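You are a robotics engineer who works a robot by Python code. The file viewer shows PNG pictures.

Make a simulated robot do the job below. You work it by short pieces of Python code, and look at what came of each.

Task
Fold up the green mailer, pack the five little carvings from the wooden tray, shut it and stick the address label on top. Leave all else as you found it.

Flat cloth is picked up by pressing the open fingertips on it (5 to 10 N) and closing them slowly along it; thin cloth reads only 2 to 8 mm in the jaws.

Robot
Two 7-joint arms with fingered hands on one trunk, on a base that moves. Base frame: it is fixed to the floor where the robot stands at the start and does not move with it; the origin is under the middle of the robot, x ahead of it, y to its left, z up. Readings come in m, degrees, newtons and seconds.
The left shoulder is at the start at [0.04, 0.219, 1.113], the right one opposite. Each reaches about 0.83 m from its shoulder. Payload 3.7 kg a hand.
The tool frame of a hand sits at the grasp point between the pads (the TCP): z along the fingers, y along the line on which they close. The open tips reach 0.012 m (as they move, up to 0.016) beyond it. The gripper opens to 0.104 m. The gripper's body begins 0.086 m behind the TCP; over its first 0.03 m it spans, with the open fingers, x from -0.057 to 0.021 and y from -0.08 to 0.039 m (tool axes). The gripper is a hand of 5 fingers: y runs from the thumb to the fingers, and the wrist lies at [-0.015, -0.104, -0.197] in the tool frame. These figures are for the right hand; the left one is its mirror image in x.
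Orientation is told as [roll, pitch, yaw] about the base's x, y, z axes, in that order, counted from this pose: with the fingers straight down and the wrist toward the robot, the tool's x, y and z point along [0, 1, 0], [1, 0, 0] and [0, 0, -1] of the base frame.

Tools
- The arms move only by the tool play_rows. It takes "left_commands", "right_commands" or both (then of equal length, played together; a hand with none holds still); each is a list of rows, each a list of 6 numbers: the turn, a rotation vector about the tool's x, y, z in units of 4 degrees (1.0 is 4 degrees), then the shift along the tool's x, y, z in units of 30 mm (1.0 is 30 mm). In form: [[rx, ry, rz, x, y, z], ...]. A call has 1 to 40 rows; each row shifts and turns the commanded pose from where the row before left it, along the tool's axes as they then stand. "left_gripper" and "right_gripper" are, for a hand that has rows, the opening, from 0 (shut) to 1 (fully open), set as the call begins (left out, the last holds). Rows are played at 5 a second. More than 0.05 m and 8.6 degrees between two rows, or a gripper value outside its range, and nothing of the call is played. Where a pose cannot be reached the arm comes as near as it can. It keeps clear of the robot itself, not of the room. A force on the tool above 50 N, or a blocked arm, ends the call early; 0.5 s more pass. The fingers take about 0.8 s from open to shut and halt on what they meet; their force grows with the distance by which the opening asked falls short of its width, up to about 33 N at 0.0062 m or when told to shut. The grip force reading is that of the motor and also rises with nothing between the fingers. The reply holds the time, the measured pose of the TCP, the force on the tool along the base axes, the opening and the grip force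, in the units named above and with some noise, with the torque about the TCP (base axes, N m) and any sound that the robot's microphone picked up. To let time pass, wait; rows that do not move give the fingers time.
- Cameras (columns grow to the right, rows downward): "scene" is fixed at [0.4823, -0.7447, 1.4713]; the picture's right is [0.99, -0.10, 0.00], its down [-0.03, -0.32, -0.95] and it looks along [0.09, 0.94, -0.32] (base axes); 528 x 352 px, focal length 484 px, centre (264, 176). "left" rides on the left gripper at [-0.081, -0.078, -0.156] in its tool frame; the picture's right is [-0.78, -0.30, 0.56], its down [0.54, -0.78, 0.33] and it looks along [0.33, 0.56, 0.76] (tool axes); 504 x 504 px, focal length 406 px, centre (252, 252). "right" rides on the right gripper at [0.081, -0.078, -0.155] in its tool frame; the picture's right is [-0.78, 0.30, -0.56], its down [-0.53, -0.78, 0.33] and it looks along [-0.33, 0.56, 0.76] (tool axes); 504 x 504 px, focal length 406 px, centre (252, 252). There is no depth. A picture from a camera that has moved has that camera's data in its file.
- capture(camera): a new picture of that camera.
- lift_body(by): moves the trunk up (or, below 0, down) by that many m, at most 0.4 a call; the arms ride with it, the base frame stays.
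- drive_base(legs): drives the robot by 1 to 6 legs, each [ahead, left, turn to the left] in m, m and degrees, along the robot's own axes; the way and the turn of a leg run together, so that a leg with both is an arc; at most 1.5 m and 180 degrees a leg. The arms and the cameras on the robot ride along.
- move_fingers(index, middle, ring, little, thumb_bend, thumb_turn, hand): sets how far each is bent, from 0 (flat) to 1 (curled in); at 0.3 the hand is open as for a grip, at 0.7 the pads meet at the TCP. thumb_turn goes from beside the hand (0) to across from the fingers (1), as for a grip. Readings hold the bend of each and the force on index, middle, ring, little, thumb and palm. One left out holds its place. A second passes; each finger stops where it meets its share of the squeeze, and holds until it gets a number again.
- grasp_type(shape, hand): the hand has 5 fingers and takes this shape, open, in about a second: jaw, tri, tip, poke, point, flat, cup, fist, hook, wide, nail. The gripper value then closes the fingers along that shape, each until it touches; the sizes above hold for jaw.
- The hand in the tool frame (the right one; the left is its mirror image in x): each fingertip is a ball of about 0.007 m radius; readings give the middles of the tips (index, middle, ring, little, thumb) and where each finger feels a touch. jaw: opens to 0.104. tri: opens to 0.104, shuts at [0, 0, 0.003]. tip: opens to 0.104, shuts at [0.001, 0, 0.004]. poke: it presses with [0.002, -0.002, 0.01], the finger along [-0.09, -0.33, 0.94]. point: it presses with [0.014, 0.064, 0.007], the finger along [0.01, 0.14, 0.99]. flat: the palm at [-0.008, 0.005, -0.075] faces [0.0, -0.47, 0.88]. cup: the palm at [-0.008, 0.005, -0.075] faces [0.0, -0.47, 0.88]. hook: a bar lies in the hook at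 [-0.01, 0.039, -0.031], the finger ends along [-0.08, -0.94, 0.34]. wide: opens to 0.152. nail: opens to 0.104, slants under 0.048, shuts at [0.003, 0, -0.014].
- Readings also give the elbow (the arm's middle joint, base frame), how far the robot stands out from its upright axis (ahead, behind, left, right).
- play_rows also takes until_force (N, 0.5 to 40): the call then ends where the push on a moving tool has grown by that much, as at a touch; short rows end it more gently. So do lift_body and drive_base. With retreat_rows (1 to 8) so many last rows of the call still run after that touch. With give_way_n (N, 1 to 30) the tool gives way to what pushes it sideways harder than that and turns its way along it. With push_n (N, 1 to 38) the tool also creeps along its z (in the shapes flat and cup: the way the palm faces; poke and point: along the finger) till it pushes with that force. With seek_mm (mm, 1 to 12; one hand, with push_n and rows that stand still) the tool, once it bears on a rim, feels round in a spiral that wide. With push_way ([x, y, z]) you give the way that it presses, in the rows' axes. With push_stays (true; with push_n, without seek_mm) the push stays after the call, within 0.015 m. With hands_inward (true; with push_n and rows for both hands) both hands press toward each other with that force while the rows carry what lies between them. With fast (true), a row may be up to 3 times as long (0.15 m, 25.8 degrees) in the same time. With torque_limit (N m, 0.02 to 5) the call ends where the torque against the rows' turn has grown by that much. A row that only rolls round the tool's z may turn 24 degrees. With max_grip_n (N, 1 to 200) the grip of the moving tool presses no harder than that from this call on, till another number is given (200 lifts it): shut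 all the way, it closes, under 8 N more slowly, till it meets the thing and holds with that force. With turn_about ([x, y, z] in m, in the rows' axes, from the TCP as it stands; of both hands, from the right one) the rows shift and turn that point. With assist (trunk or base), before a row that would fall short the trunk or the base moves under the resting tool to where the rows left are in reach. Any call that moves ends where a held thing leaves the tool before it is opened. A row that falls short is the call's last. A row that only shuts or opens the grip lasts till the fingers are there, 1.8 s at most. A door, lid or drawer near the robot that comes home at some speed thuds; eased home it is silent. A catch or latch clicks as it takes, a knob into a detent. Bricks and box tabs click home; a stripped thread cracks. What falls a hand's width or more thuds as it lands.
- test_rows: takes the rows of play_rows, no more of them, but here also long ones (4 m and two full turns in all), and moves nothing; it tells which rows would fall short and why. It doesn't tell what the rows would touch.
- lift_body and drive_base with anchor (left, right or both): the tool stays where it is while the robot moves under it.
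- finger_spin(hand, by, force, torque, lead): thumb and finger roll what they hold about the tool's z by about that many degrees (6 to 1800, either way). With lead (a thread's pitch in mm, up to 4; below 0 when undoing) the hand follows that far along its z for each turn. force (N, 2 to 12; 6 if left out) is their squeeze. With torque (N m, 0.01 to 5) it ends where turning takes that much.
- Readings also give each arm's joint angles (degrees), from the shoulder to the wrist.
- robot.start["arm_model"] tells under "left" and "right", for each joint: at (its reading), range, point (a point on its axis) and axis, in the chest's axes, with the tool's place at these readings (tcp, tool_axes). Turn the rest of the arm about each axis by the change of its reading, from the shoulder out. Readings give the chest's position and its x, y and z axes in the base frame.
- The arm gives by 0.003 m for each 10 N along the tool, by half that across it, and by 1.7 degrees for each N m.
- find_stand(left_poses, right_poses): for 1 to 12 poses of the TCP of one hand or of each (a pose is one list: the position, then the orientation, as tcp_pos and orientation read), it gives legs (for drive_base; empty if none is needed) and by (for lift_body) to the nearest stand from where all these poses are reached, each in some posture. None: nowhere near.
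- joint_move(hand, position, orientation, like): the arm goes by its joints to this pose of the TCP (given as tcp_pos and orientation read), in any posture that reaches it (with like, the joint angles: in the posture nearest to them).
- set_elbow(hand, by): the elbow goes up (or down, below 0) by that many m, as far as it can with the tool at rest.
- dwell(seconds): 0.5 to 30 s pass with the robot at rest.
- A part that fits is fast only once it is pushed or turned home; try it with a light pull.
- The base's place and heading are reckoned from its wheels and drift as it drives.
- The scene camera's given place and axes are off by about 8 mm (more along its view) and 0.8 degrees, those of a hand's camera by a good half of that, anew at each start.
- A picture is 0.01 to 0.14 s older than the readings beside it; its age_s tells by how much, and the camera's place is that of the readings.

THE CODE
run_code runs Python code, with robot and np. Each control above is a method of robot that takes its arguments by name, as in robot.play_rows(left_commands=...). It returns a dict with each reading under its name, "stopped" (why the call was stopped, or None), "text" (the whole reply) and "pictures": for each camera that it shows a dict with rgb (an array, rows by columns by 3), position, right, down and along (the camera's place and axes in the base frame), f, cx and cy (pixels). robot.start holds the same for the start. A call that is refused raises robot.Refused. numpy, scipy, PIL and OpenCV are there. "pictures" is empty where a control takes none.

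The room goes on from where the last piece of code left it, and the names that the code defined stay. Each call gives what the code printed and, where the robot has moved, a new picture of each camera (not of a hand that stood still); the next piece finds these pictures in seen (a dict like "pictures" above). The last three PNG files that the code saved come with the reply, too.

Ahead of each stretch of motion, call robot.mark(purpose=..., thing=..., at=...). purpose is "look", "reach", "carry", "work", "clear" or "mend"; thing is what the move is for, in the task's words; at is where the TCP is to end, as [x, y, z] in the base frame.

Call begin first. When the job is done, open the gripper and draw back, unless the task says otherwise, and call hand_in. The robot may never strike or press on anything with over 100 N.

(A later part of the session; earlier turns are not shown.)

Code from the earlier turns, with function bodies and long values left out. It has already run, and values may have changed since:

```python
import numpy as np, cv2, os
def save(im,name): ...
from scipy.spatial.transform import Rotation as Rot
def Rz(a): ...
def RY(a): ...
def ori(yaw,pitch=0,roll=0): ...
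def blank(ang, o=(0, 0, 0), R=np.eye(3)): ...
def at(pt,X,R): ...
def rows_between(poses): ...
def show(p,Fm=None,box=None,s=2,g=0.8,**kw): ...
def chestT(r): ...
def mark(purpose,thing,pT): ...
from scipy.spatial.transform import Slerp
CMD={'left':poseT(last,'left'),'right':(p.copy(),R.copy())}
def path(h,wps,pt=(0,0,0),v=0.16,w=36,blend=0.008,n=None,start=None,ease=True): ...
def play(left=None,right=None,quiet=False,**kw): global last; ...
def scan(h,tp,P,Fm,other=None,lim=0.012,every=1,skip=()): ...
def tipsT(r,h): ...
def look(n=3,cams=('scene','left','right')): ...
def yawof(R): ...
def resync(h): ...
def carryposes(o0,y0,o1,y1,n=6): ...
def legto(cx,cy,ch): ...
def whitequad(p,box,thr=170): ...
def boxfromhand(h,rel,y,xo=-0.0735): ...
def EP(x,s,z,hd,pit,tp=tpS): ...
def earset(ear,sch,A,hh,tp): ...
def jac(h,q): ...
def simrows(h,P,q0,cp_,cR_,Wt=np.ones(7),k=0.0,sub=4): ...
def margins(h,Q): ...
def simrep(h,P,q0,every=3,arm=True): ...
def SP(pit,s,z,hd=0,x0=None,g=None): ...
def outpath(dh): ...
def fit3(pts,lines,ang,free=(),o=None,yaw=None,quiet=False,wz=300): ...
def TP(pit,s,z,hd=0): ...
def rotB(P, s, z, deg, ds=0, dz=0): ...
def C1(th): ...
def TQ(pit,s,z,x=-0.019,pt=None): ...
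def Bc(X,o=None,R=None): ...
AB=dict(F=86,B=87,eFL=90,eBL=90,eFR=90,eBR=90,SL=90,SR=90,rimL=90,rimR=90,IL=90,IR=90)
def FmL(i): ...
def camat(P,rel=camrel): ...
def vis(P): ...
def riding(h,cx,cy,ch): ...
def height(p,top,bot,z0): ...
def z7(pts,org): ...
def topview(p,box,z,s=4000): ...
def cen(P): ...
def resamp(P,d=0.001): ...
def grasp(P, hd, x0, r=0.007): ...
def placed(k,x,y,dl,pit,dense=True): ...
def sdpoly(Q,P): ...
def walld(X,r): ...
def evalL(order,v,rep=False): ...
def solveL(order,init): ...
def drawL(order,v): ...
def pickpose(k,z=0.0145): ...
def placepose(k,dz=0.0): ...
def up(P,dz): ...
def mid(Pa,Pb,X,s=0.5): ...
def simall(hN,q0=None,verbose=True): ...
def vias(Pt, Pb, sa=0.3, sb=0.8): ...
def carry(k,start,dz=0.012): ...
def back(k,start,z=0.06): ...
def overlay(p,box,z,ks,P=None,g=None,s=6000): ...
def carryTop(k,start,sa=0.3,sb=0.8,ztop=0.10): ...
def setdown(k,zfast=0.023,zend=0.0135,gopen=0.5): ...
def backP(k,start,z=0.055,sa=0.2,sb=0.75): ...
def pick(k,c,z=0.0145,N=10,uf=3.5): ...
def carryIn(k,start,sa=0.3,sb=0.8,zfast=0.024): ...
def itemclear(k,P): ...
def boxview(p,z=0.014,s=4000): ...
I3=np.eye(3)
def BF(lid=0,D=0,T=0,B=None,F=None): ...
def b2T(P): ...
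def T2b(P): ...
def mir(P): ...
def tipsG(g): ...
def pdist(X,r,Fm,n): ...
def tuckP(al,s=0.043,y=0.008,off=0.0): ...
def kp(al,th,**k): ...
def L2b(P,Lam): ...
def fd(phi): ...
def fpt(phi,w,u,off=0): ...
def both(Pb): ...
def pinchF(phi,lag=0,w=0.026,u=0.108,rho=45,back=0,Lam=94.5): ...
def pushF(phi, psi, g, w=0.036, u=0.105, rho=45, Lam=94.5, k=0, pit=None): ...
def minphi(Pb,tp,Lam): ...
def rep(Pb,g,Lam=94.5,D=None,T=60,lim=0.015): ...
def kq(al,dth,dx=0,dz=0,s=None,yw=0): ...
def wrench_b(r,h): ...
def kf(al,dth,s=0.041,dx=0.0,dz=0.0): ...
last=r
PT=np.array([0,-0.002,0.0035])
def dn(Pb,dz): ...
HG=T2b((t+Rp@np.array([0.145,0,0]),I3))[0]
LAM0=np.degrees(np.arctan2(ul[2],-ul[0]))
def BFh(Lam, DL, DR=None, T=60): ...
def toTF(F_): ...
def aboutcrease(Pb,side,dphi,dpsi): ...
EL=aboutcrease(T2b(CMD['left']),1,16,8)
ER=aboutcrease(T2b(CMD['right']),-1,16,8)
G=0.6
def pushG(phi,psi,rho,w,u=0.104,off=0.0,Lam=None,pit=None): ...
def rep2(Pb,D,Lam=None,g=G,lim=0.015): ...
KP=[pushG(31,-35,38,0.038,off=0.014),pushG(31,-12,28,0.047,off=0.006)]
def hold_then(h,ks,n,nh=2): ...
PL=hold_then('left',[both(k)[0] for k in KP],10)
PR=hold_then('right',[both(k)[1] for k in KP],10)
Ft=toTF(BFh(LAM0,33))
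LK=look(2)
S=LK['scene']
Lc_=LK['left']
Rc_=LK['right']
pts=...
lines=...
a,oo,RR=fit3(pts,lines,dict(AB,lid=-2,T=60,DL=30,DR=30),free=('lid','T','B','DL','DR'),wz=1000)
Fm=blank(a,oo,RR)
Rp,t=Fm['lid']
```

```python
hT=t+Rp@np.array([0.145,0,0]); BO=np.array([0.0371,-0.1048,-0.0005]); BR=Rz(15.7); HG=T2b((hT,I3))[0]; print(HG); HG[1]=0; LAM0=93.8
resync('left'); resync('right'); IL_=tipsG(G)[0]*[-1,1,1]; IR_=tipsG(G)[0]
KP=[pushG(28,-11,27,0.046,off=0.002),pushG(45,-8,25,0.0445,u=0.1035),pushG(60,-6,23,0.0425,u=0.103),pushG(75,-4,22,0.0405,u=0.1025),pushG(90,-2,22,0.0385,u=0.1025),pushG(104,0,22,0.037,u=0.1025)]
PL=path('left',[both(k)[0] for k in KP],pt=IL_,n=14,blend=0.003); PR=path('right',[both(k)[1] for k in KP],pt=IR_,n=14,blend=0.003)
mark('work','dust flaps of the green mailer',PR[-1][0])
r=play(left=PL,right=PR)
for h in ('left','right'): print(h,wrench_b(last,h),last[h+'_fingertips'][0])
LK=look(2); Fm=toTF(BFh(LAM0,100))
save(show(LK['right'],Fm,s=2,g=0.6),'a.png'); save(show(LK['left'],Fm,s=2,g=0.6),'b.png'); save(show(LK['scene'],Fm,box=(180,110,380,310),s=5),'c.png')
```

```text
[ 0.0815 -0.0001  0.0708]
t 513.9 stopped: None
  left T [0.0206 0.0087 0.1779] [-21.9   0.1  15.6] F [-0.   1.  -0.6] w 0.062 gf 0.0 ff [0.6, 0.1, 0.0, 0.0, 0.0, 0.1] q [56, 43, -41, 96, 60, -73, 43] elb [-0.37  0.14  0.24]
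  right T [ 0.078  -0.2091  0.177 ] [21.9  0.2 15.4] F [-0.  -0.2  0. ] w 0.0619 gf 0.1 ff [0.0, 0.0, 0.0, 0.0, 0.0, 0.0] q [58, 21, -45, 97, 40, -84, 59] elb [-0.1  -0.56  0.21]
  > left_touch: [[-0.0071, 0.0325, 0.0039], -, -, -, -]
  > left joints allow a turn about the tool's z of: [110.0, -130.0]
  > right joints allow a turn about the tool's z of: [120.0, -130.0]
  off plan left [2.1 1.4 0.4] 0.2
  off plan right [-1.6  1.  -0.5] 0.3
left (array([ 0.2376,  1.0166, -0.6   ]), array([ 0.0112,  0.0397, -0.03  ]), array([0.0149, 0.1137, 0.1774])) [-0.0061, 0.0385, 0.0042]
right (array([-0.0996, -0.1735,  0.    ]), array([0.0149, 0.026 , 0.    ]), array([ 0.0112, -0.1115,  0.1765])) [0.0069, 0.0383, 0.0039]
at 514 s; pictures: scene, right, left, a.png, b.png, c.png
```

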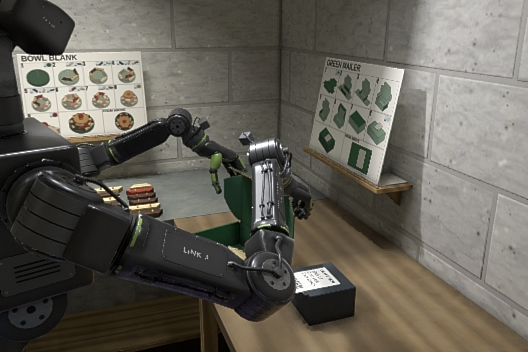

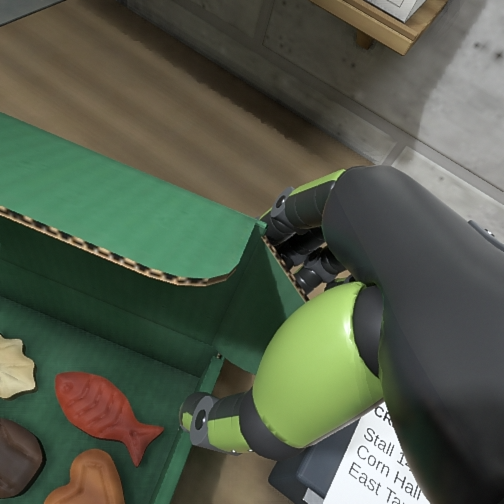

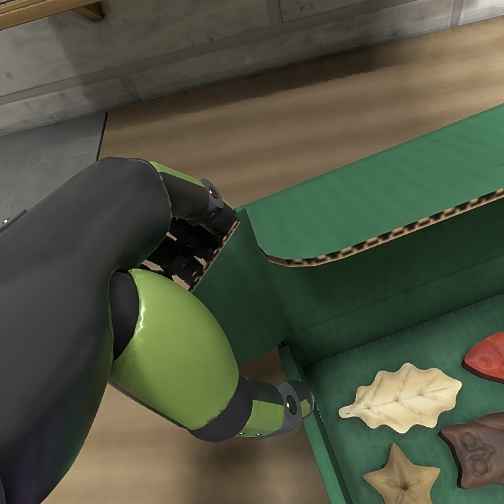

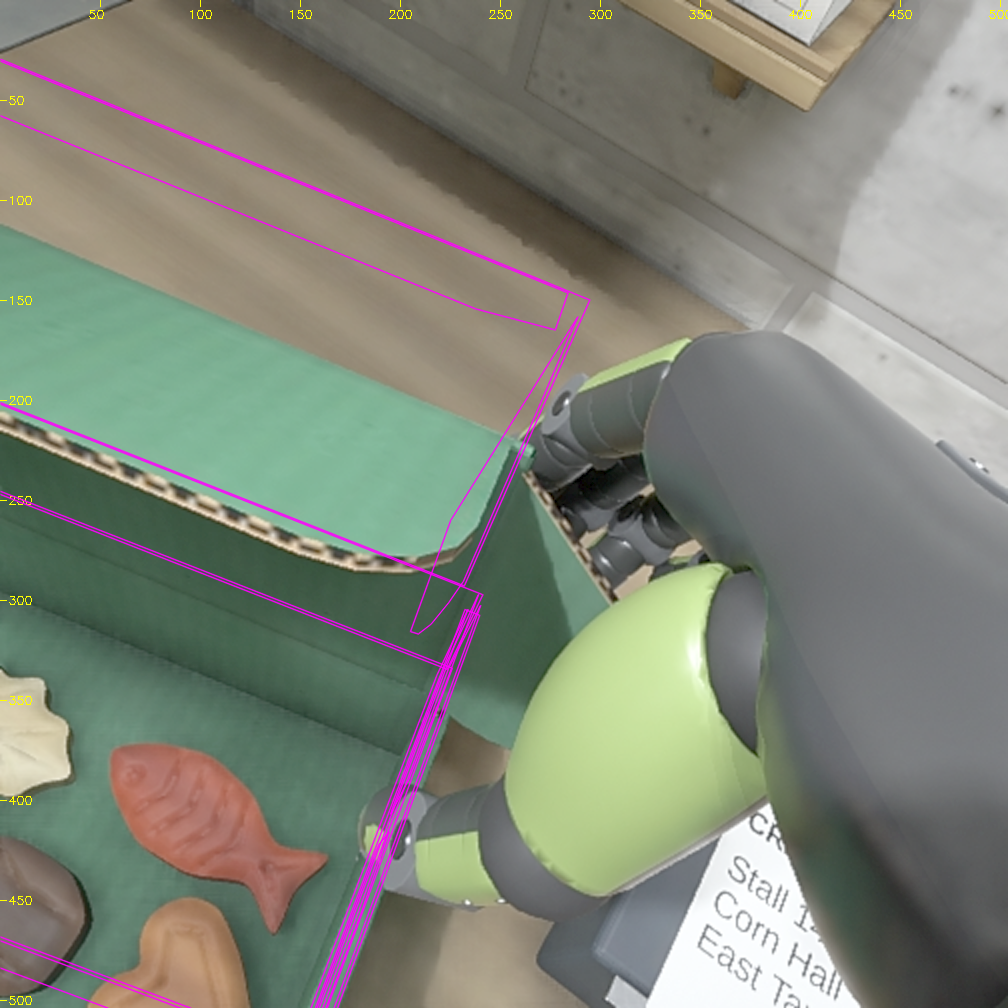

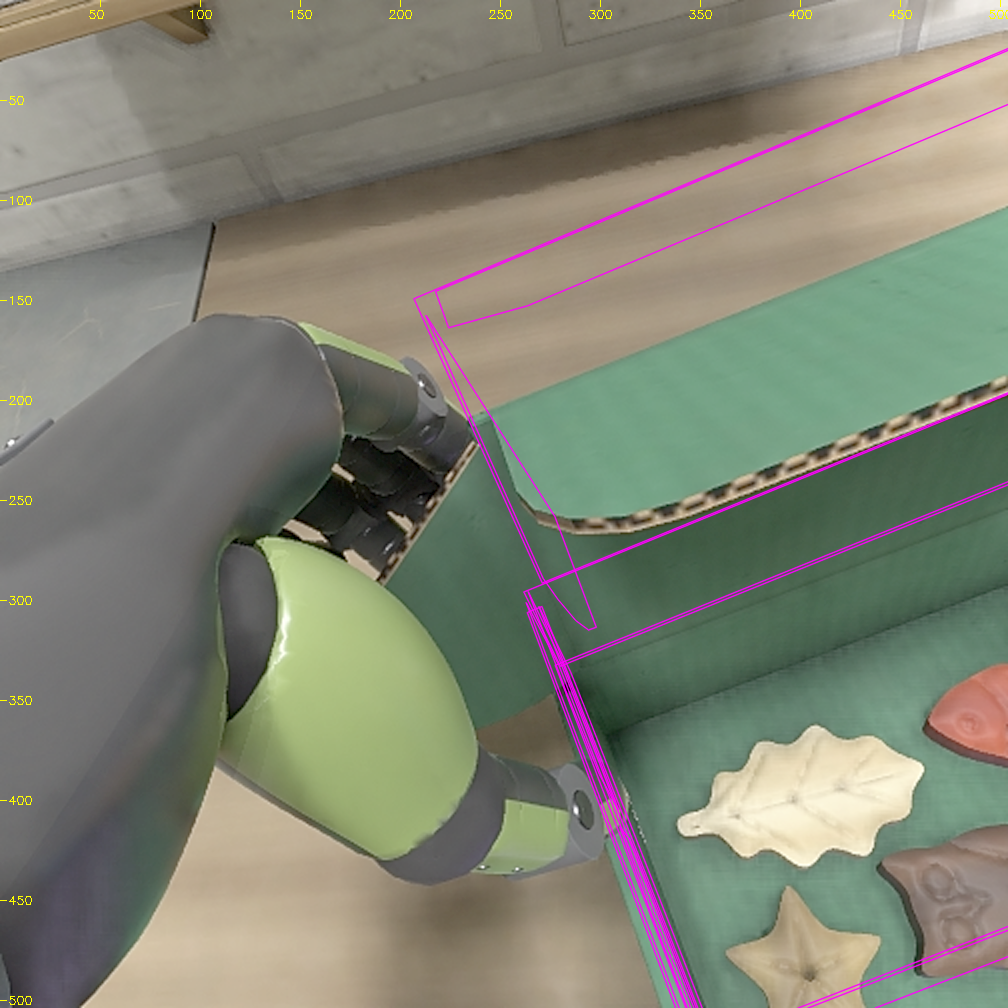

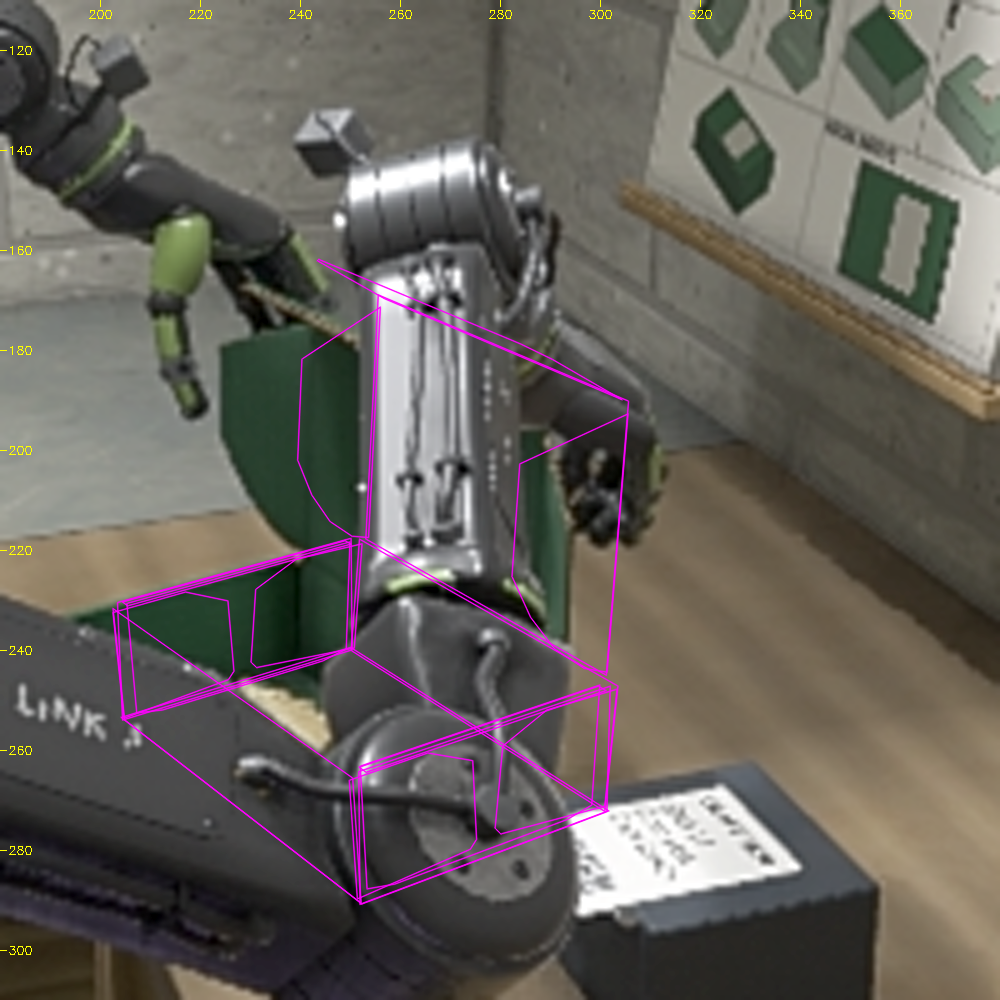

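```python
S=LK['scene']; Lc_=LK['left']; Rc_=LK['right']
save(show(Rc_,None,box=(140,200,340,420),s=5,g=0.5),'a.png'); save(show(Lc_,None,box=(170,190,370,410),s=5,g=0.5),'b.png')
```

```text
at 514 s; pictures: a.png, b.png
```

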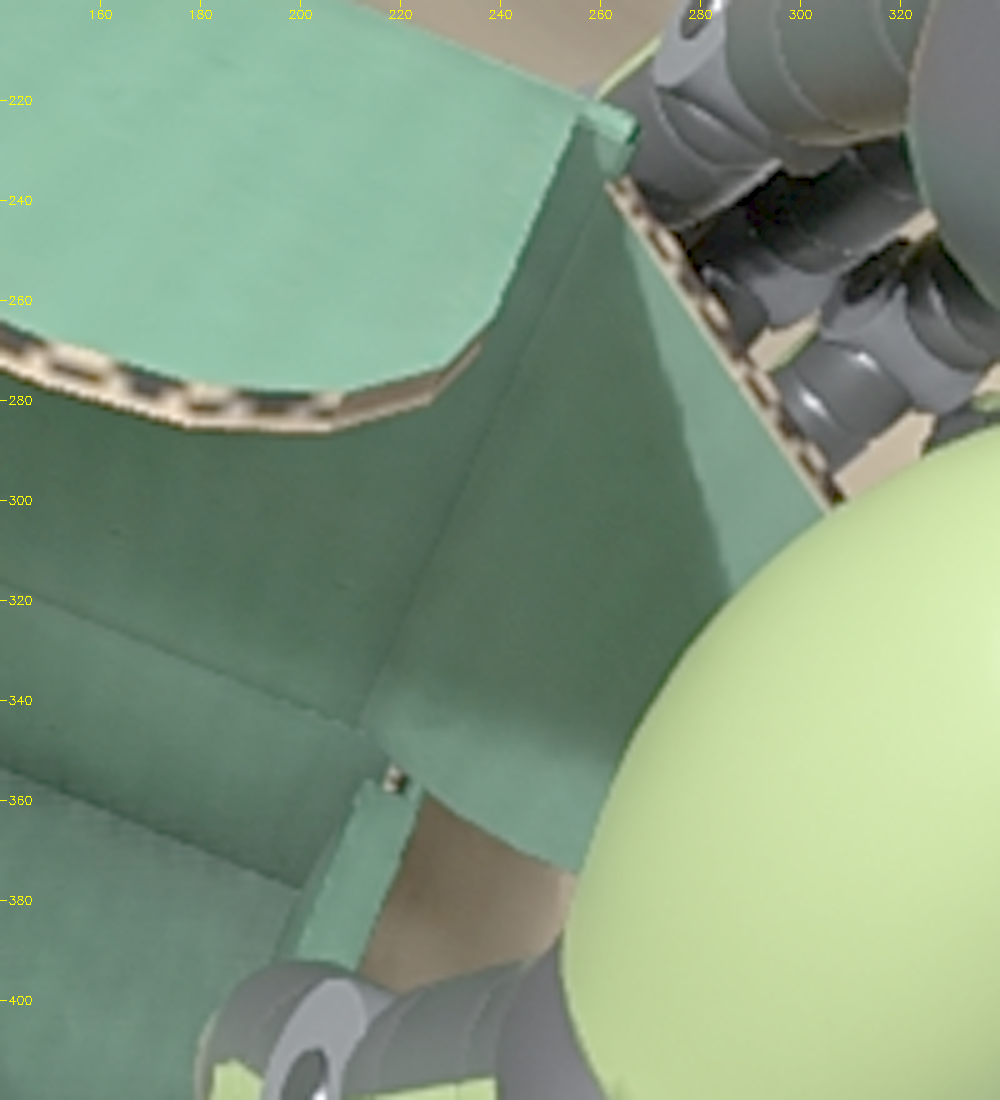

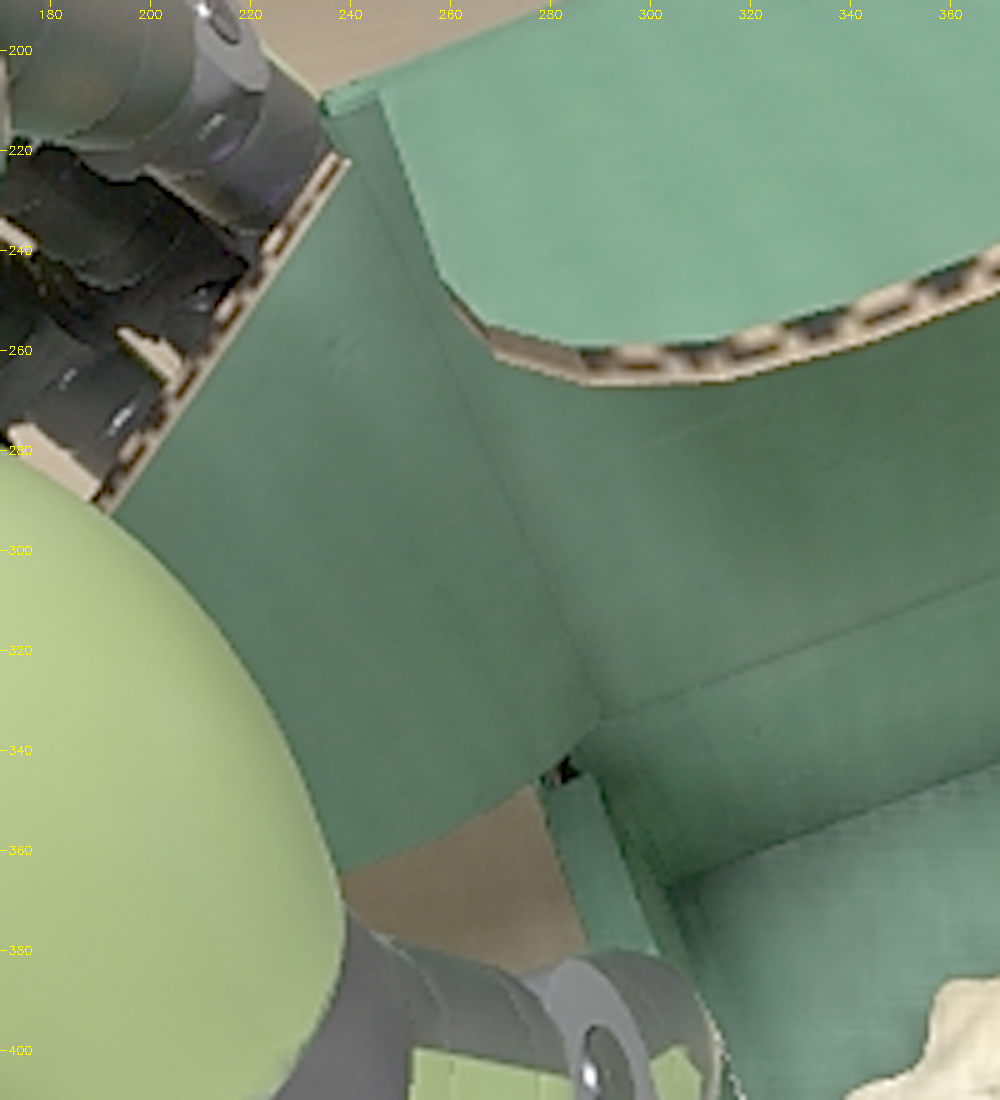

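```python
pts=[(Rc_,'DR',(0.283,-0.1075),(262.5,236)),(Rc_,'lid',(0.145,-0.1075,0.001),(211.5,345.5)),
     (Lc_,'DL',(0.283,0.1075),(238,221)),(Lc_,'lid',(0.145,0.1075,0.001),(291,334))]
lines=[(Rc_,'DR',(0.283,-0.1075),(0.263,-0.166),[(306,300.5)]),(Lc_,'DL',(0.283,0.1075),(0.263,0.166),[(190.5,291)]),
       (Rc_,'lid',(0.145,-0.1,0.001),(0.145,0.1,0.001),[(142,317)]),(Lc_,'lid',(0.145,-0.1,0.001),(0.145,0.1,0.001),[(368,305)]),
       (Rc_,'base',(0.075,-0.1,0.001),(0.075,0.1,0.001),[(142,353.5),(199,377)]),(Lc_,'base',(0.075,-0.1,0.001),(0.075,0.1,0.001),[(304,368),(368,343.5)]),
       (Rc_,'base',(0.05,-0.1095,0.0715),(-0.05,-0.1095,0.0715),[(212,358),(199,390),(156,500)]),(Lc_,'base',(0.05,0.1095,0.0715),(-0.05,0.1095,0.0715),[(289,346),(301,379),(347,500)]),
       (Rc_,'T',(0.353,-0.08),(0.353,0.08),[(10,211),(142,268.5)]),(Lc_,'T',(0.353,-0.08),(0.353,0.08),[(368,244.5),(490,197)])]
a,oo,RR=fit3(pts,lines,dict(AB,lid=1,T=61,DL=30,DR=30),free=('lid','T','B','DL','DR'),o=BO+BR@[-0.045,0,0],wz=1000)
Fm=blank(a,oo,RR)
save(show(Rc_,Fm,s=2,g=0.55),'a.png'); save(show(Lc_,Fm,s=2,g=0.55),'b.png')
for h,n in (('left','DL'),('right','DR')):
    Rp,t=Fm[n]; Lc=(tipsT(last,h)-t)@Rp; print(h,'tips u,w,n',np.round(np.c_[Lc[:,0]-0.145,abs(Lc[:,1])-0.1075,Lc[:,2]],4))
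def adopt(Fm,oo,RR):
    global BO,BR,HG,LAM0
    BO=np.array([oo[0],oo[1],-0.0005]); BR=Rz(yawof(RR)); Rp,t=Fm['lid']; HG=T2b((t+Rp@np.array([0.145,0,0]),I3))[0]; ul=BR.T@Rp[:,0]; LAM0=np.degrees(np.arctan2(ul[2],-ul[0])); print('HG',HG,'Lam',round(LAM0,1)); HG[1]=0
adopt(Fm,oo,RR)
```

```text
fit o [-0.003  -0.1146 -0.0004] yaw,pitch,roll [13.9 -3.2 -0.1] {'lid': 3.2, 'T': 61.1, 'B': 82.3, 'DL': 29.7, 'DR': 28.7} res [ 2.   0.1  1.7  0.7 -0.7  1.  -1.2  0.7 -0.   0.  -0.9  0.7 -0.1  0.5 -0.7  0.3 -0.4 -0.7 -2.7  1.5  1.3 -0.9  0.2 -0.7 -0.3  0.9]
left tips u,w,n [[ 0.1041 -0.0038 -0.0068]
 [ 0.0983  0.0092 -0.0154]
 [ 0.0956  0.0241 -0.0228]
 [ 0.1004  0.0398 -0.0331]
 [ 0.1006  0.038   0.059 ]]
right tips u,w,n [[ 0.1032 -0.0094 -0.0071]
 [ 0.0966  0.005  -0.0152]
 [ 0.0933  0.0185 -0.0255]
 [ 0.0998  0.0339 -0.0356]
 [ 0.1005  0.0356  0.0572]]
HG [0.0812 0.0002 0.0721] Lam 91.2
at 514 s; pictures: a.png, b.png
```

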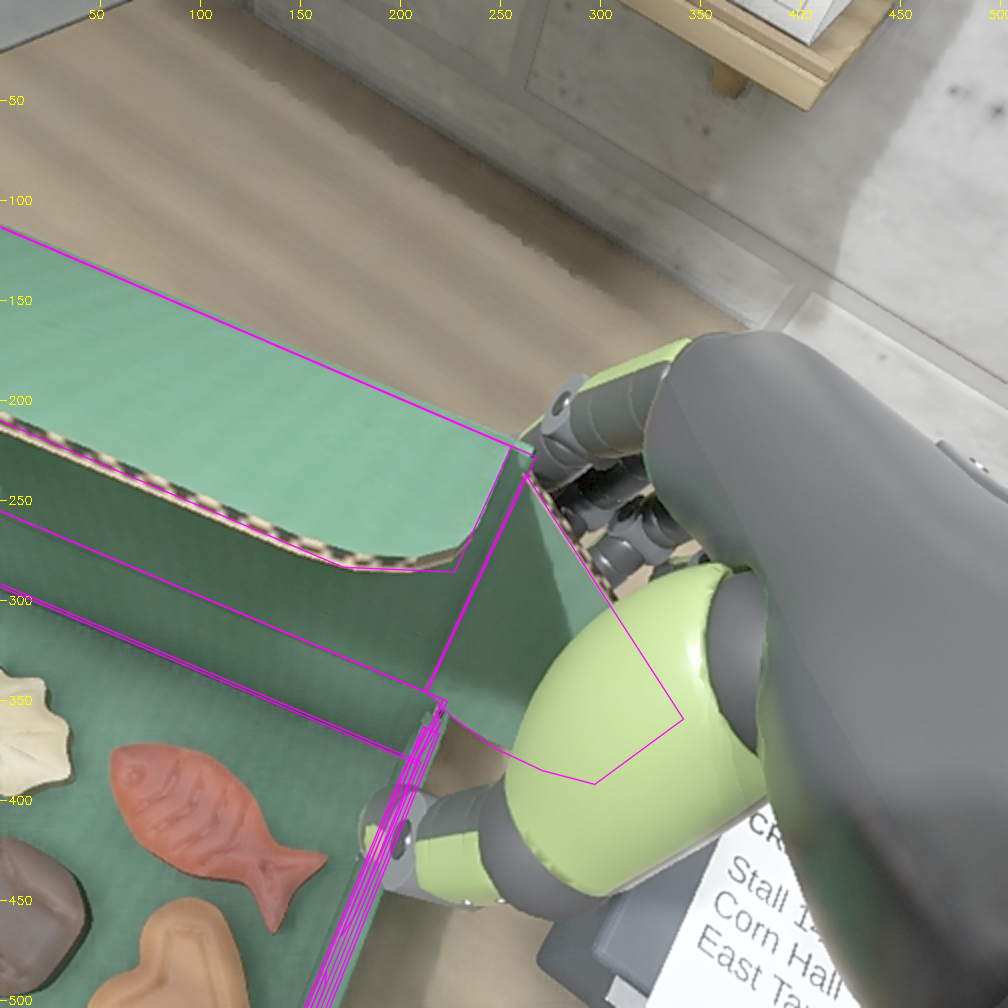

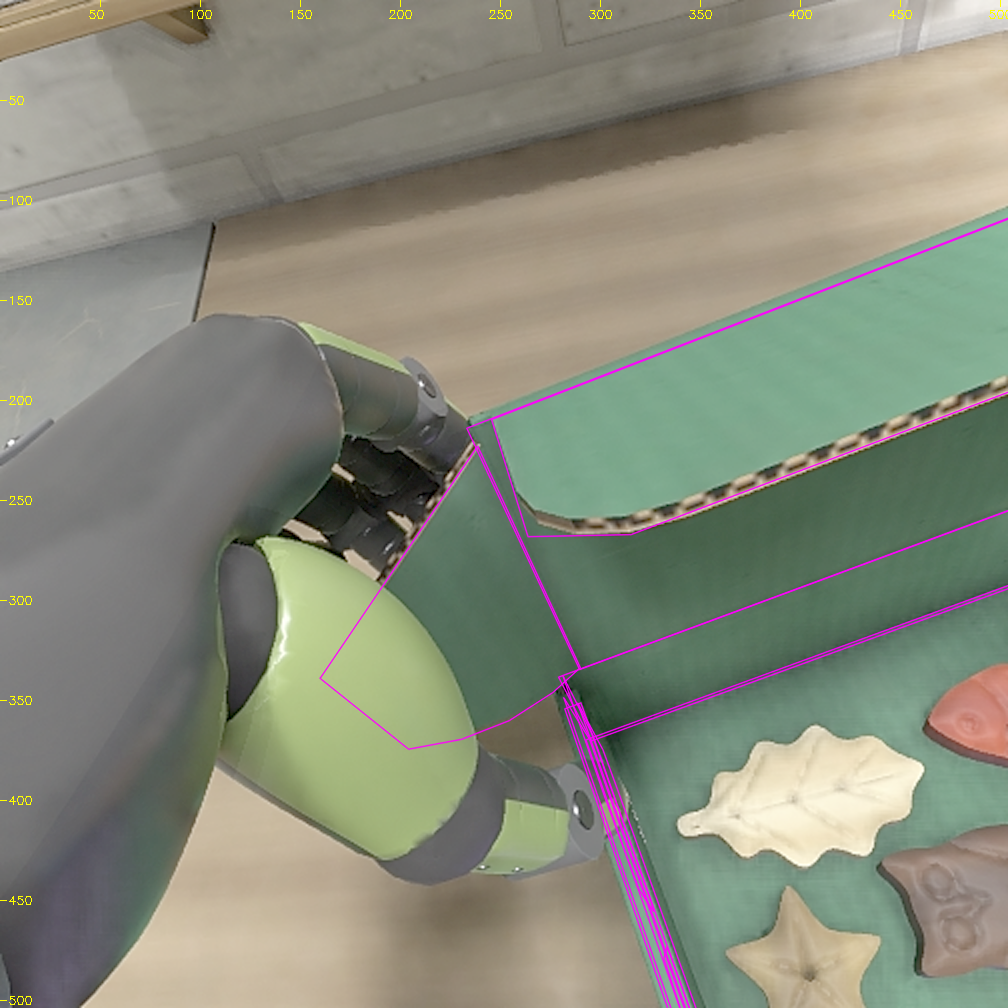

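```python
HG=np.array([0.0825,0,0.0708]); LAM0=93.0; RHO=55; WP=0.032; UP=0.105
BO1,BR1=BO.copy(),BR.copy(); BO2=np.array([0.060,-0.106,-0.0005]); BR2=Rz(16.5)
def setbox(s):
    global BO,BR
    BO=BO1+(BO2-BO1)*s; BR=Rz(yawof(BR1)+(yawof(BR2)-yawof(BR1))*s)
def pin(phi,lag=0,dz=0,back=0,Lam=None): return dn(pinchF(phi,lag=lag,w=WP,u=UP,rho=RHO,back=back,Lam=LAM0 if Lam is None else Lam),dz)
def cage(phi,psi,g,w,u,Lam,rot,off=0.0):
    X=L2b((fpt(phi,w,u,0.007+off),I3),Lam)[0]; return at(tipsG(g)[0],X,RY(LAM0-90-rot)@ori(psi,0,RHO))
setbox(0); K1=both(pin(28)); rep2(pin(28),28,g=0.02)
setbox(0.5); K2=both(pin(45,6,0.002)); setbox(1); K3=both(pin(68,-2,-0.002)); rep2(pin(68,-2),68,g=0.02)
KC=[cage(72,-66,0.25,0.029,0.110,LAM0,0),cage(98,-66,0.25,0.026,0.110,LAM0,0)]+[cage(97,-66,0.25,0.026,0.108,L_,r_) for L_,r_ in ((80,7),(68,14),(56,20),(48,24))]
for k,D,L_ in zip(KC,(72,98,97,97,97,97),(LAM0,LAM0,80,68,56,48)): rep2(k,D,L_,g=0.25,lim=0.025)
cp,cR=chestT(last)
print('left'); simrep('left',[CMD['left'],K1[0],K2[0],K3[0]]+[both(k)[0] for k in KC],last['left_joint angles'],every=1)
print('right'); _=simrep('right',[CMD['right'],K1[1],K2[1],K3[1]]+[both(k)[1] for k in KC],last['right_joint angles'],every=1)
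setbox(0)
```

```text
28 {'index': np.float64(2.0), 'middle': np.float64(2.0), 'ring': np.float64(3.0), 'thumb': np.float64(-1.5), 'palm': np.float64(48.5)} |  | gap 251
68 {'index': np.float64(1.9), 'middle': np.float64(2.2), 'ring': np.float64(3.7), 'thumb': np.float64(-1.5), 'palm': np.float64(48.9)} |  | gap 93
72 {'index': np.float64(-1.0), 'middle': np.float64(0.0), 'ring': np.float64(2.3), 'thumb': np.float64(22.6), 'palm': np.float64(46.6)} | lid:index 22 | gap 63
98 {'index': np.float64(-1.0), 'middle': np.float64(4.2), 'ring': np.float64(11.7), 'thumb': np.float64(9.4), 'palm': np.float64(53.7)} | lid:index 19 | gap 39
97 {'index': np.float64(-1.0), 'middle': np.float64(4.2), 'ring': np.float64(11.7), 'thumb': np.float64(9.8), 'palm': np.float64(53.6)} | lid:index 19 | gap 40
97 {'index': np.float64(-1.0), 'middle': np.float64(4.3), 'ring': np.float64(11.9), 'thumb': np.float64(10.3), 'palm': np.float64(54.9)} | lid:index 19 T:thumb 23 | gap 40
97 {'index': np.float64(-1.0), 'middle': np.float64(4.5), 'ring': np.float64(12.1), 'thumb': np.float64(11.3), 'palm': np.float64(55.4)} | lid:index 19 T:thumb 15 | gap 40
97 {'index': np.float64(-1.0), 'middle': np.float64(4.6), 'ring': np.float64(12.3), 'thumb': np.float64(12.2), 'palm': np.float64(55.9)} | lid:index 19 T:thumb 10 eFR:little 23 SR:little 18 rimR:little 18 IR:little 22 | gap 40
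left
   0 [56, 43, -41, 96, 60, -73, 43] m 42 err 1 ('parts', 191, array([-0.36,  0.14,  0.24]))
   1 [36, 46, -26, 101, 51, -52, 75] m 43 err 0 ('parts', 154, array([-0.42,  0.14,  0.19]))
   2 [37, 34, -28, 107, 15, -71, 104] m 37 err 0 ('parts', 166, array([-0.38,  0.09,  0.16]))
   3 [41, 23, -34, 102, -5, -85, 115] m 30 err 0 ('table', 189, array([-0.34,  0.05,  0.15]))
   4 [41, 21, -35, 103, -6, -87, 116] m 28 err 0 ('table', 189, array([-0.33,  0.04,  0.15]))
   5 [42, 20, -36, 103, -7, -88, 116] m 27 err 0 ('table', 187, array([-0.33,  0.03,  0.15]))
   6 [34, 23, -38, 110, -15, -83, 123] m 32 err 0 ('table', 180, array([-0.36,  0.04,  0.13]))
   7 [27, 25, -40, 113, -25, -77, 130] m 31 err 0 ('table', 165, array([-0.4 ,  0.04,  0.11]))
   8 [21, 26, -42, 113, -35, -72, 138] m 31 err 0 ('table', 138, array([-0.43,  0.04,  0.1 ]))
   9 [18, 27, -43, 112, -43, -68, 145] m 27 err 0 ('table', 117, array([-0.44,  0.04,  0.09]))
   9 [18, 27, -43, 112, -43, -68, 145] m 27 err 0 ('table', 117, array([-0.44,  0.04,  0.09]))
right
   0 [58, 21, -45, 97, 40, -84, 59] m 32 err 2 ('table', 157, array([-0.1 , -0.56,  0.21]))
   1 [37, 22, -33, 109, 18, -70, 94] m 35 err 0 ('table', 89, array([-0.16, -0.59,  0.13]))
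   2 [40, 10, -38, 104, -8, -85, 109] m 30 err 0 ('table', 85, array([-0.16, -0.52,  0.13]))
   3 [45, 2, -40, 91, -20, -91, 118] m 24 err 0 ('table', 98, array([-0.15, -0.47,  0.15]))
   4 [45, 0, -42, 92, -22, -93, 119] m 22 err 0 ('table', 99, array([-0.16, -0.46,  0.15]))
   5 [45, -2, -42, 90, -23, -93, 120] m 21 err 0 ('table', 101, array([-0.16, -0.45,  0.15]))
   6 [39, 2, -47, 97, -30, -90, 125] m 25 err 0 ('table', 86, array([-0.18, -0.47,  0.12]))
   7 [34, 4, -51, 100, -38, -86, 133] m 27 err 0 ('table', 81, array([-0.19, -0.49,  0.11]))
   8 [30, 7, -55, 100, -46, -83, 140] m 30 err 0 ('table', 83, array([-0.21, -0.51,  0.09]))
   9 [28, 8, -58, 99, -52, -81, 146] m 26 err 0 ('table', 85, array([-0.22, -0.52,  0.09]))
   9 [28, 8, -58, 99, -52, -81, 146] m 26 err 0 ('table', 85, array([-0.22, -0.52,  0.09]))
at 514 s; pictures: none, as the robot has not moved
```

```python
resync('left'); resync('right'); Ft=toTF(BFh(LAM0,28))
k1=pin(28); km=(0.5*(T2b(CMD['right'])[0]+k1[0])+np.array([0.008,-0.004,0.003]),Slerp([0,1],Rot.from_matrix([T2b(CMD['right'])[1],k1[1]]))(0.5).as_matrix())
PL=path('left',[both(km)[0],both(k1)[0]],n=10); PR=path('right',[both(km)[1],both(k1)[1]],n=10)
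scan('right',tipsG(0.6),PR,Ft,lim=0.008); scan('left',tipsG(0.6)*[-1,1,1],PL,Ft,lim=0.008)
mark('mend','dust flaps of the green mailer',PR[-1][0])
r=play(left=PL,right=PR)
LK=look(2)
save(show(LK['right'],Ft,s=2,g=0.6),'a.png'); save(show(LK['left'],Ft,s=2,g=0.6),'b.png')
```

```text
row 0 lid:index -2 DR:index -0 
   row 1 lid:index -0 DR:index -0 
   row 2 lid:index 3 DR:index 3 
   row 0 lid:index -5 DL:index -5 
   row 1 lid:index -3 DL:index -3 
   row 2 lid:index 3 DL:index 2 
t 516.4 stopped: None
  left T [0.0337 0.0386 0.1763] [-53.4   2.4  41.9] F [-0.4  0.   0.8] w 0.0617 gf 0.2 ff [0.0, 0.0, 0.0, 0.0, 0.0, 0.1] q [35, 45, -25, 102, 51, -53, 74] elb [-0.43  0.13  0.19]
  right T [ 0.1015 -0.2326  0.1796] [ 54.1   2.8 -14.3] F [-0.8 -0.1  0.5] w 0.0619 gf 0.0 ff [0.1, 0.1, 0.0, 0.0, 0.1, 0.0] q [36, 22, -32, 110, 18, -70, 94] elb [-0.16 -0.59  0.14]
  > left joints allow a turn about the tool's z of: [30.0, -150.0]
  > right joints allow a turn about the tool's z of: [110.0, -360.0]
  off plan left [-1.3  0.4 -2.6] 0.3
  off plan right [-0.2 -0.5  0.7] 0.5
at 516 s; pictures: scene, right, left, a.png, b.png
```

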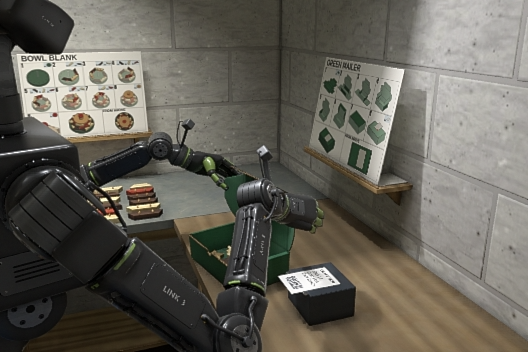

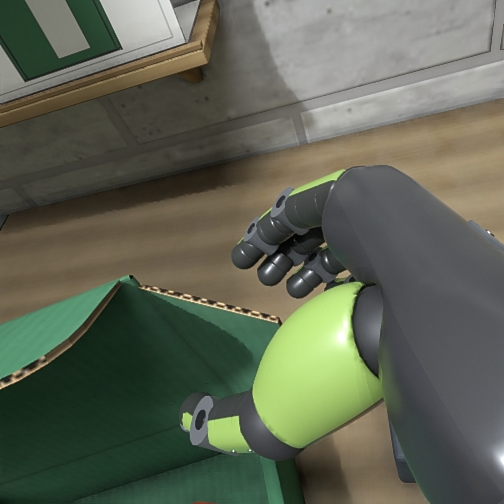

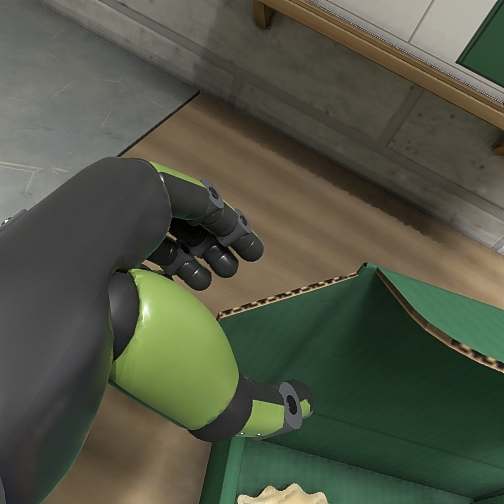

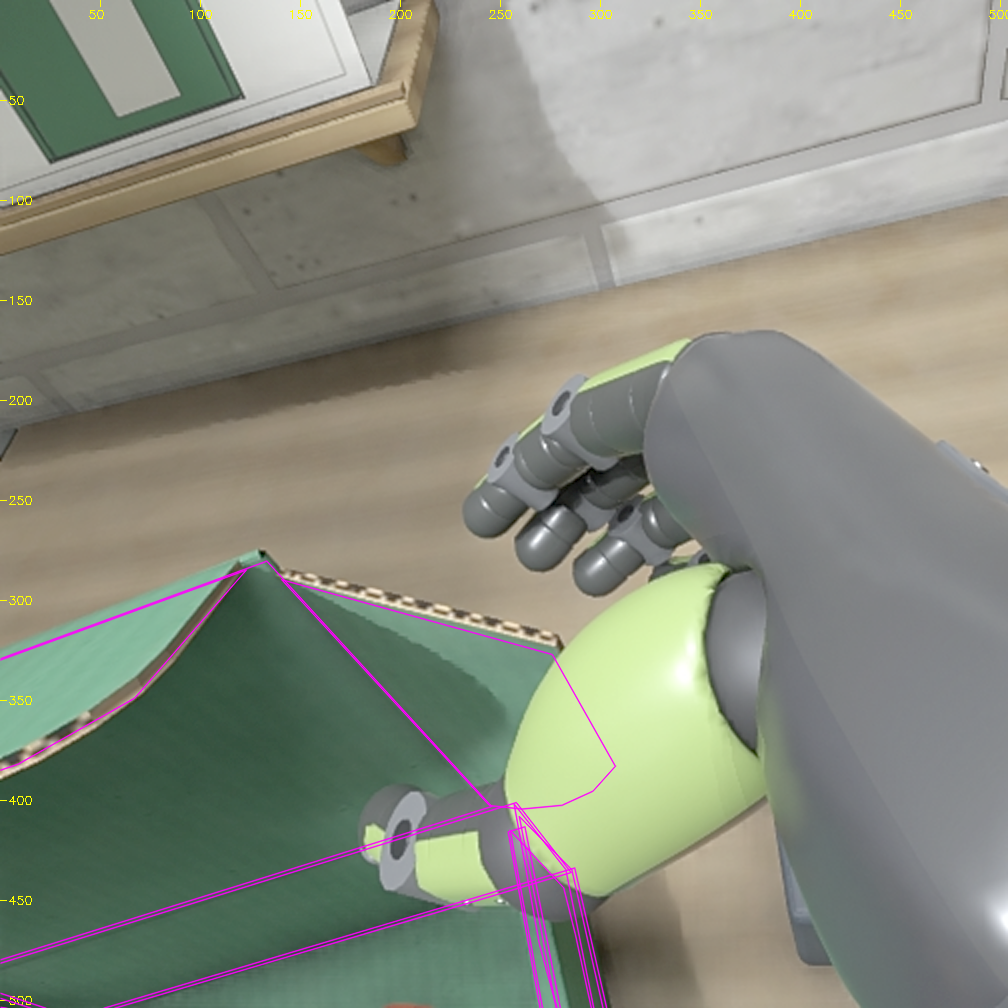

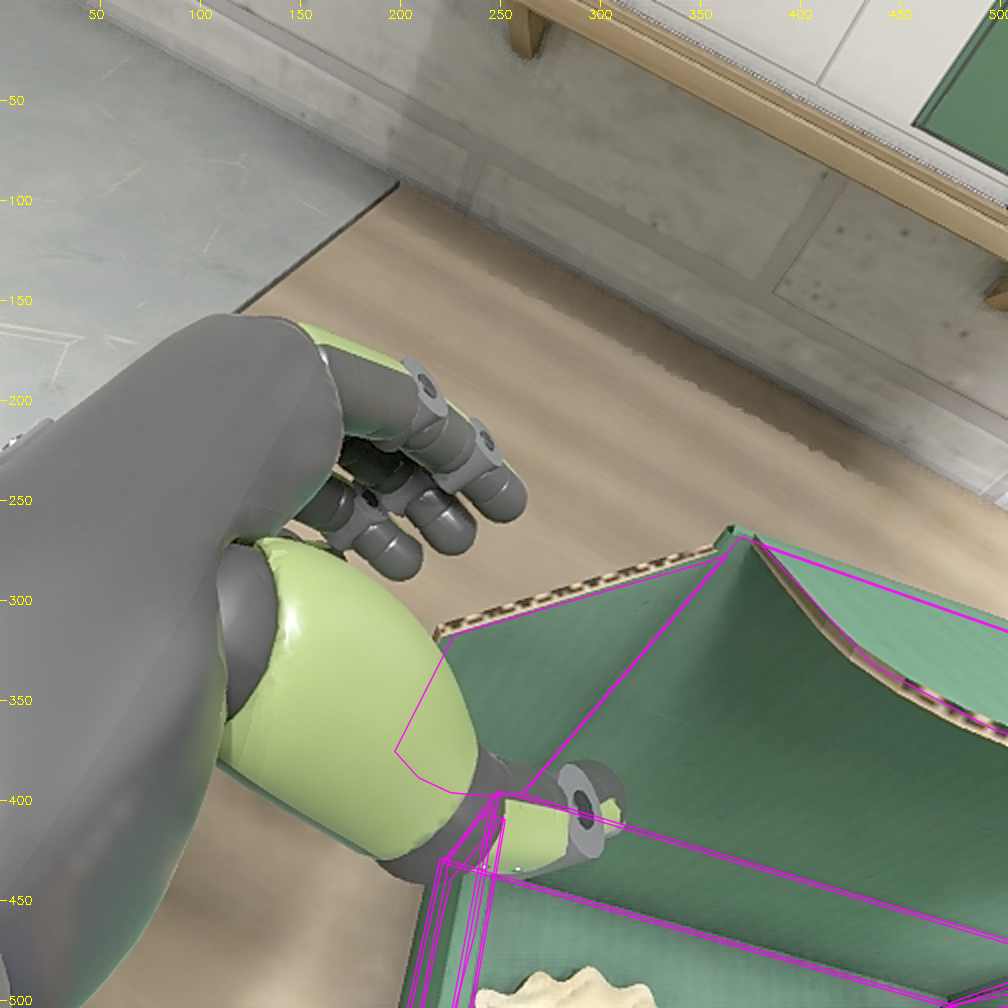

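```python
mark('mend','dust flaps of the green mailer',CMD['right'][0])
r=play(left=[CMD['left']]*6,right=[CMD['right']]*6,left_gripper=0.0,right_gripper=0.0,max_grip_n=200)
Ks=[]
for s_,ph,lag,dz in ((0.1,30,2,0.002),(0.45,40,4,0.003),(0.85,52,3,0.002),(1.0,60,0,-0.001),(1.0,67,-4,-0.002)):
    setbox(s_); Ks.append(both(pin(ph,lag,dz)))
setbox(1)
PL=path('left',[k[0] for k in Ks],pt=PT,n=14); PR=path('right',[k[1] for k in Ks],pt=PT,n=14)
print(robot.test_rows(left_commands=rows_between(PL),right_commands=rows_between(PR))['text'].split('\n')[0])
mark('work','dust flaps of the green mailer',PR[-1][0])
r=play(left=PL,right=PR)
for h in ('left','right'): print(h,wrench_b(last,h))
LK=look(2); Ft=toTF(BFh(LAM0,66))
save(show(LK['right'],Ft,s=2,g=0.6),'a.png'); save(show(LK['left'],Ft,s=2,g=0.6),'b.png'); save(show(LK['scene'],Ft,box=(180,110,380,310),s=5),'c.png')
```

```text
t 519.9 stopped: None
  left T [0.0331 0.0375 0.1777] [-53.5   2.1  41.6] F [ 0.8 -2.2  1.3] w 0.0002 gf 33.0 ff [14.7, 8.6, 4.6, 0.0, 29.2, 0.0] q [35, 45, -25, 102, 50, -53, 74] elb [-0.43  0.13  0.19]
  right T [ 0.1015 -0.2323  0.1798] [ 54.    2.4 -14. ] F [0.8 3.8 1.8] w 0.0002 gf 33.2 ff [16.4, 8.9, 4.4, 0.0, 30.4, 0.0] q [37, 22, -32, 110, 18, -70, 93] elb [-0.16 -0.59  0.14]
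  > left_mean force: [0.33, -0.51, 0.15]
  > left_touch: [[-0.0062, -0.0008, 0.0028], [0.0127, -0.0013, 0.0027], [0.0277, -0.002, -0.0001], -, [-0.0001, -0.0026, 0.0018]]
  > right_mean force: [-0.02, 0.48, 0.12]
  > right_touch: [[0.0062, -0.0012, 0.0044], [-0.0118, -0.0016, 0.0027], [-0.0269, -0.0034, -0.0008], -, [0.0013, -0.0054, 0.0024]]
  > left joints allow a turn about the tool's z of: [30.0, -150.0]
  > right joints allow a turn about the tool's z of: [110.0, -360.0]
  off plan left [-1.9 -0.7 -1.2] 0.6
  off plan right [-0.2 -0.2  0.9] 0.5
every row is in reach
t 523.3 stopped: None
  left T [0.077  0.0298 0.1797] [-52.3   1.1  79.5] F [0.3 1.8 3.6] w 0.0002 gf 33.1 ff [15.5, 11.4, 6.1, 0.0, 30.6, 0.1] q [40, 24, -32, 103, -3, -82, 112] elb [-0.35  0.05  0.15]
  right T [ 0.1504 -0.2104  0.182 ] [ 52.7   1.2 -46.4] F [-1.2 -1.6  5.5] w 0.0002 gf 32.5 ff [15.0, 10.9, 7.2, 0.0, 33.4, 0.1] q [46, 6, -42, 93, -15, -89, 119] elb [-0.15 -0.49  0.15]
  > left_touch: [[-0.006, 0.0, 0.0019], [0.0127, -0.0004, 0.0027], [0.0268, -0.0033, -0.0001], -, [0.0017, -0.0026, 0.0017]]
  > right_touch: [[0.0058, -0.0016, 0.0042], [-0.0117, -0.0023, 0.0032], [-0.0268, -0.0015, 0.0001], -, [-0.0004, -0.0049, 0.0025]]
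  > left joints allow a turn about the tool's z of: [360.0, -100.0]
  > right joints allow a turn about the tool's z of: [100.0, -360.0]
  off plan left [-2.7  1.6  1.9] 0.3
  off plan right [ 0.7 -2.6  4.2] 0.4
left (array([0.8317, 1.5994, 3.6   ]), array([ 0.2144, -0.0109, -0.06  ]), array([0.0549, 0.1254, 0.1792]))
right (array([-1.657 , -1.2266,  5.5   ]), array([-0.2488,  0.0312,  0.17  ]), array([ 0.057 , -0.1258,  0.1815]))
at 523 s; pictures: scene, right, left, a.png, b.png, c.png
```

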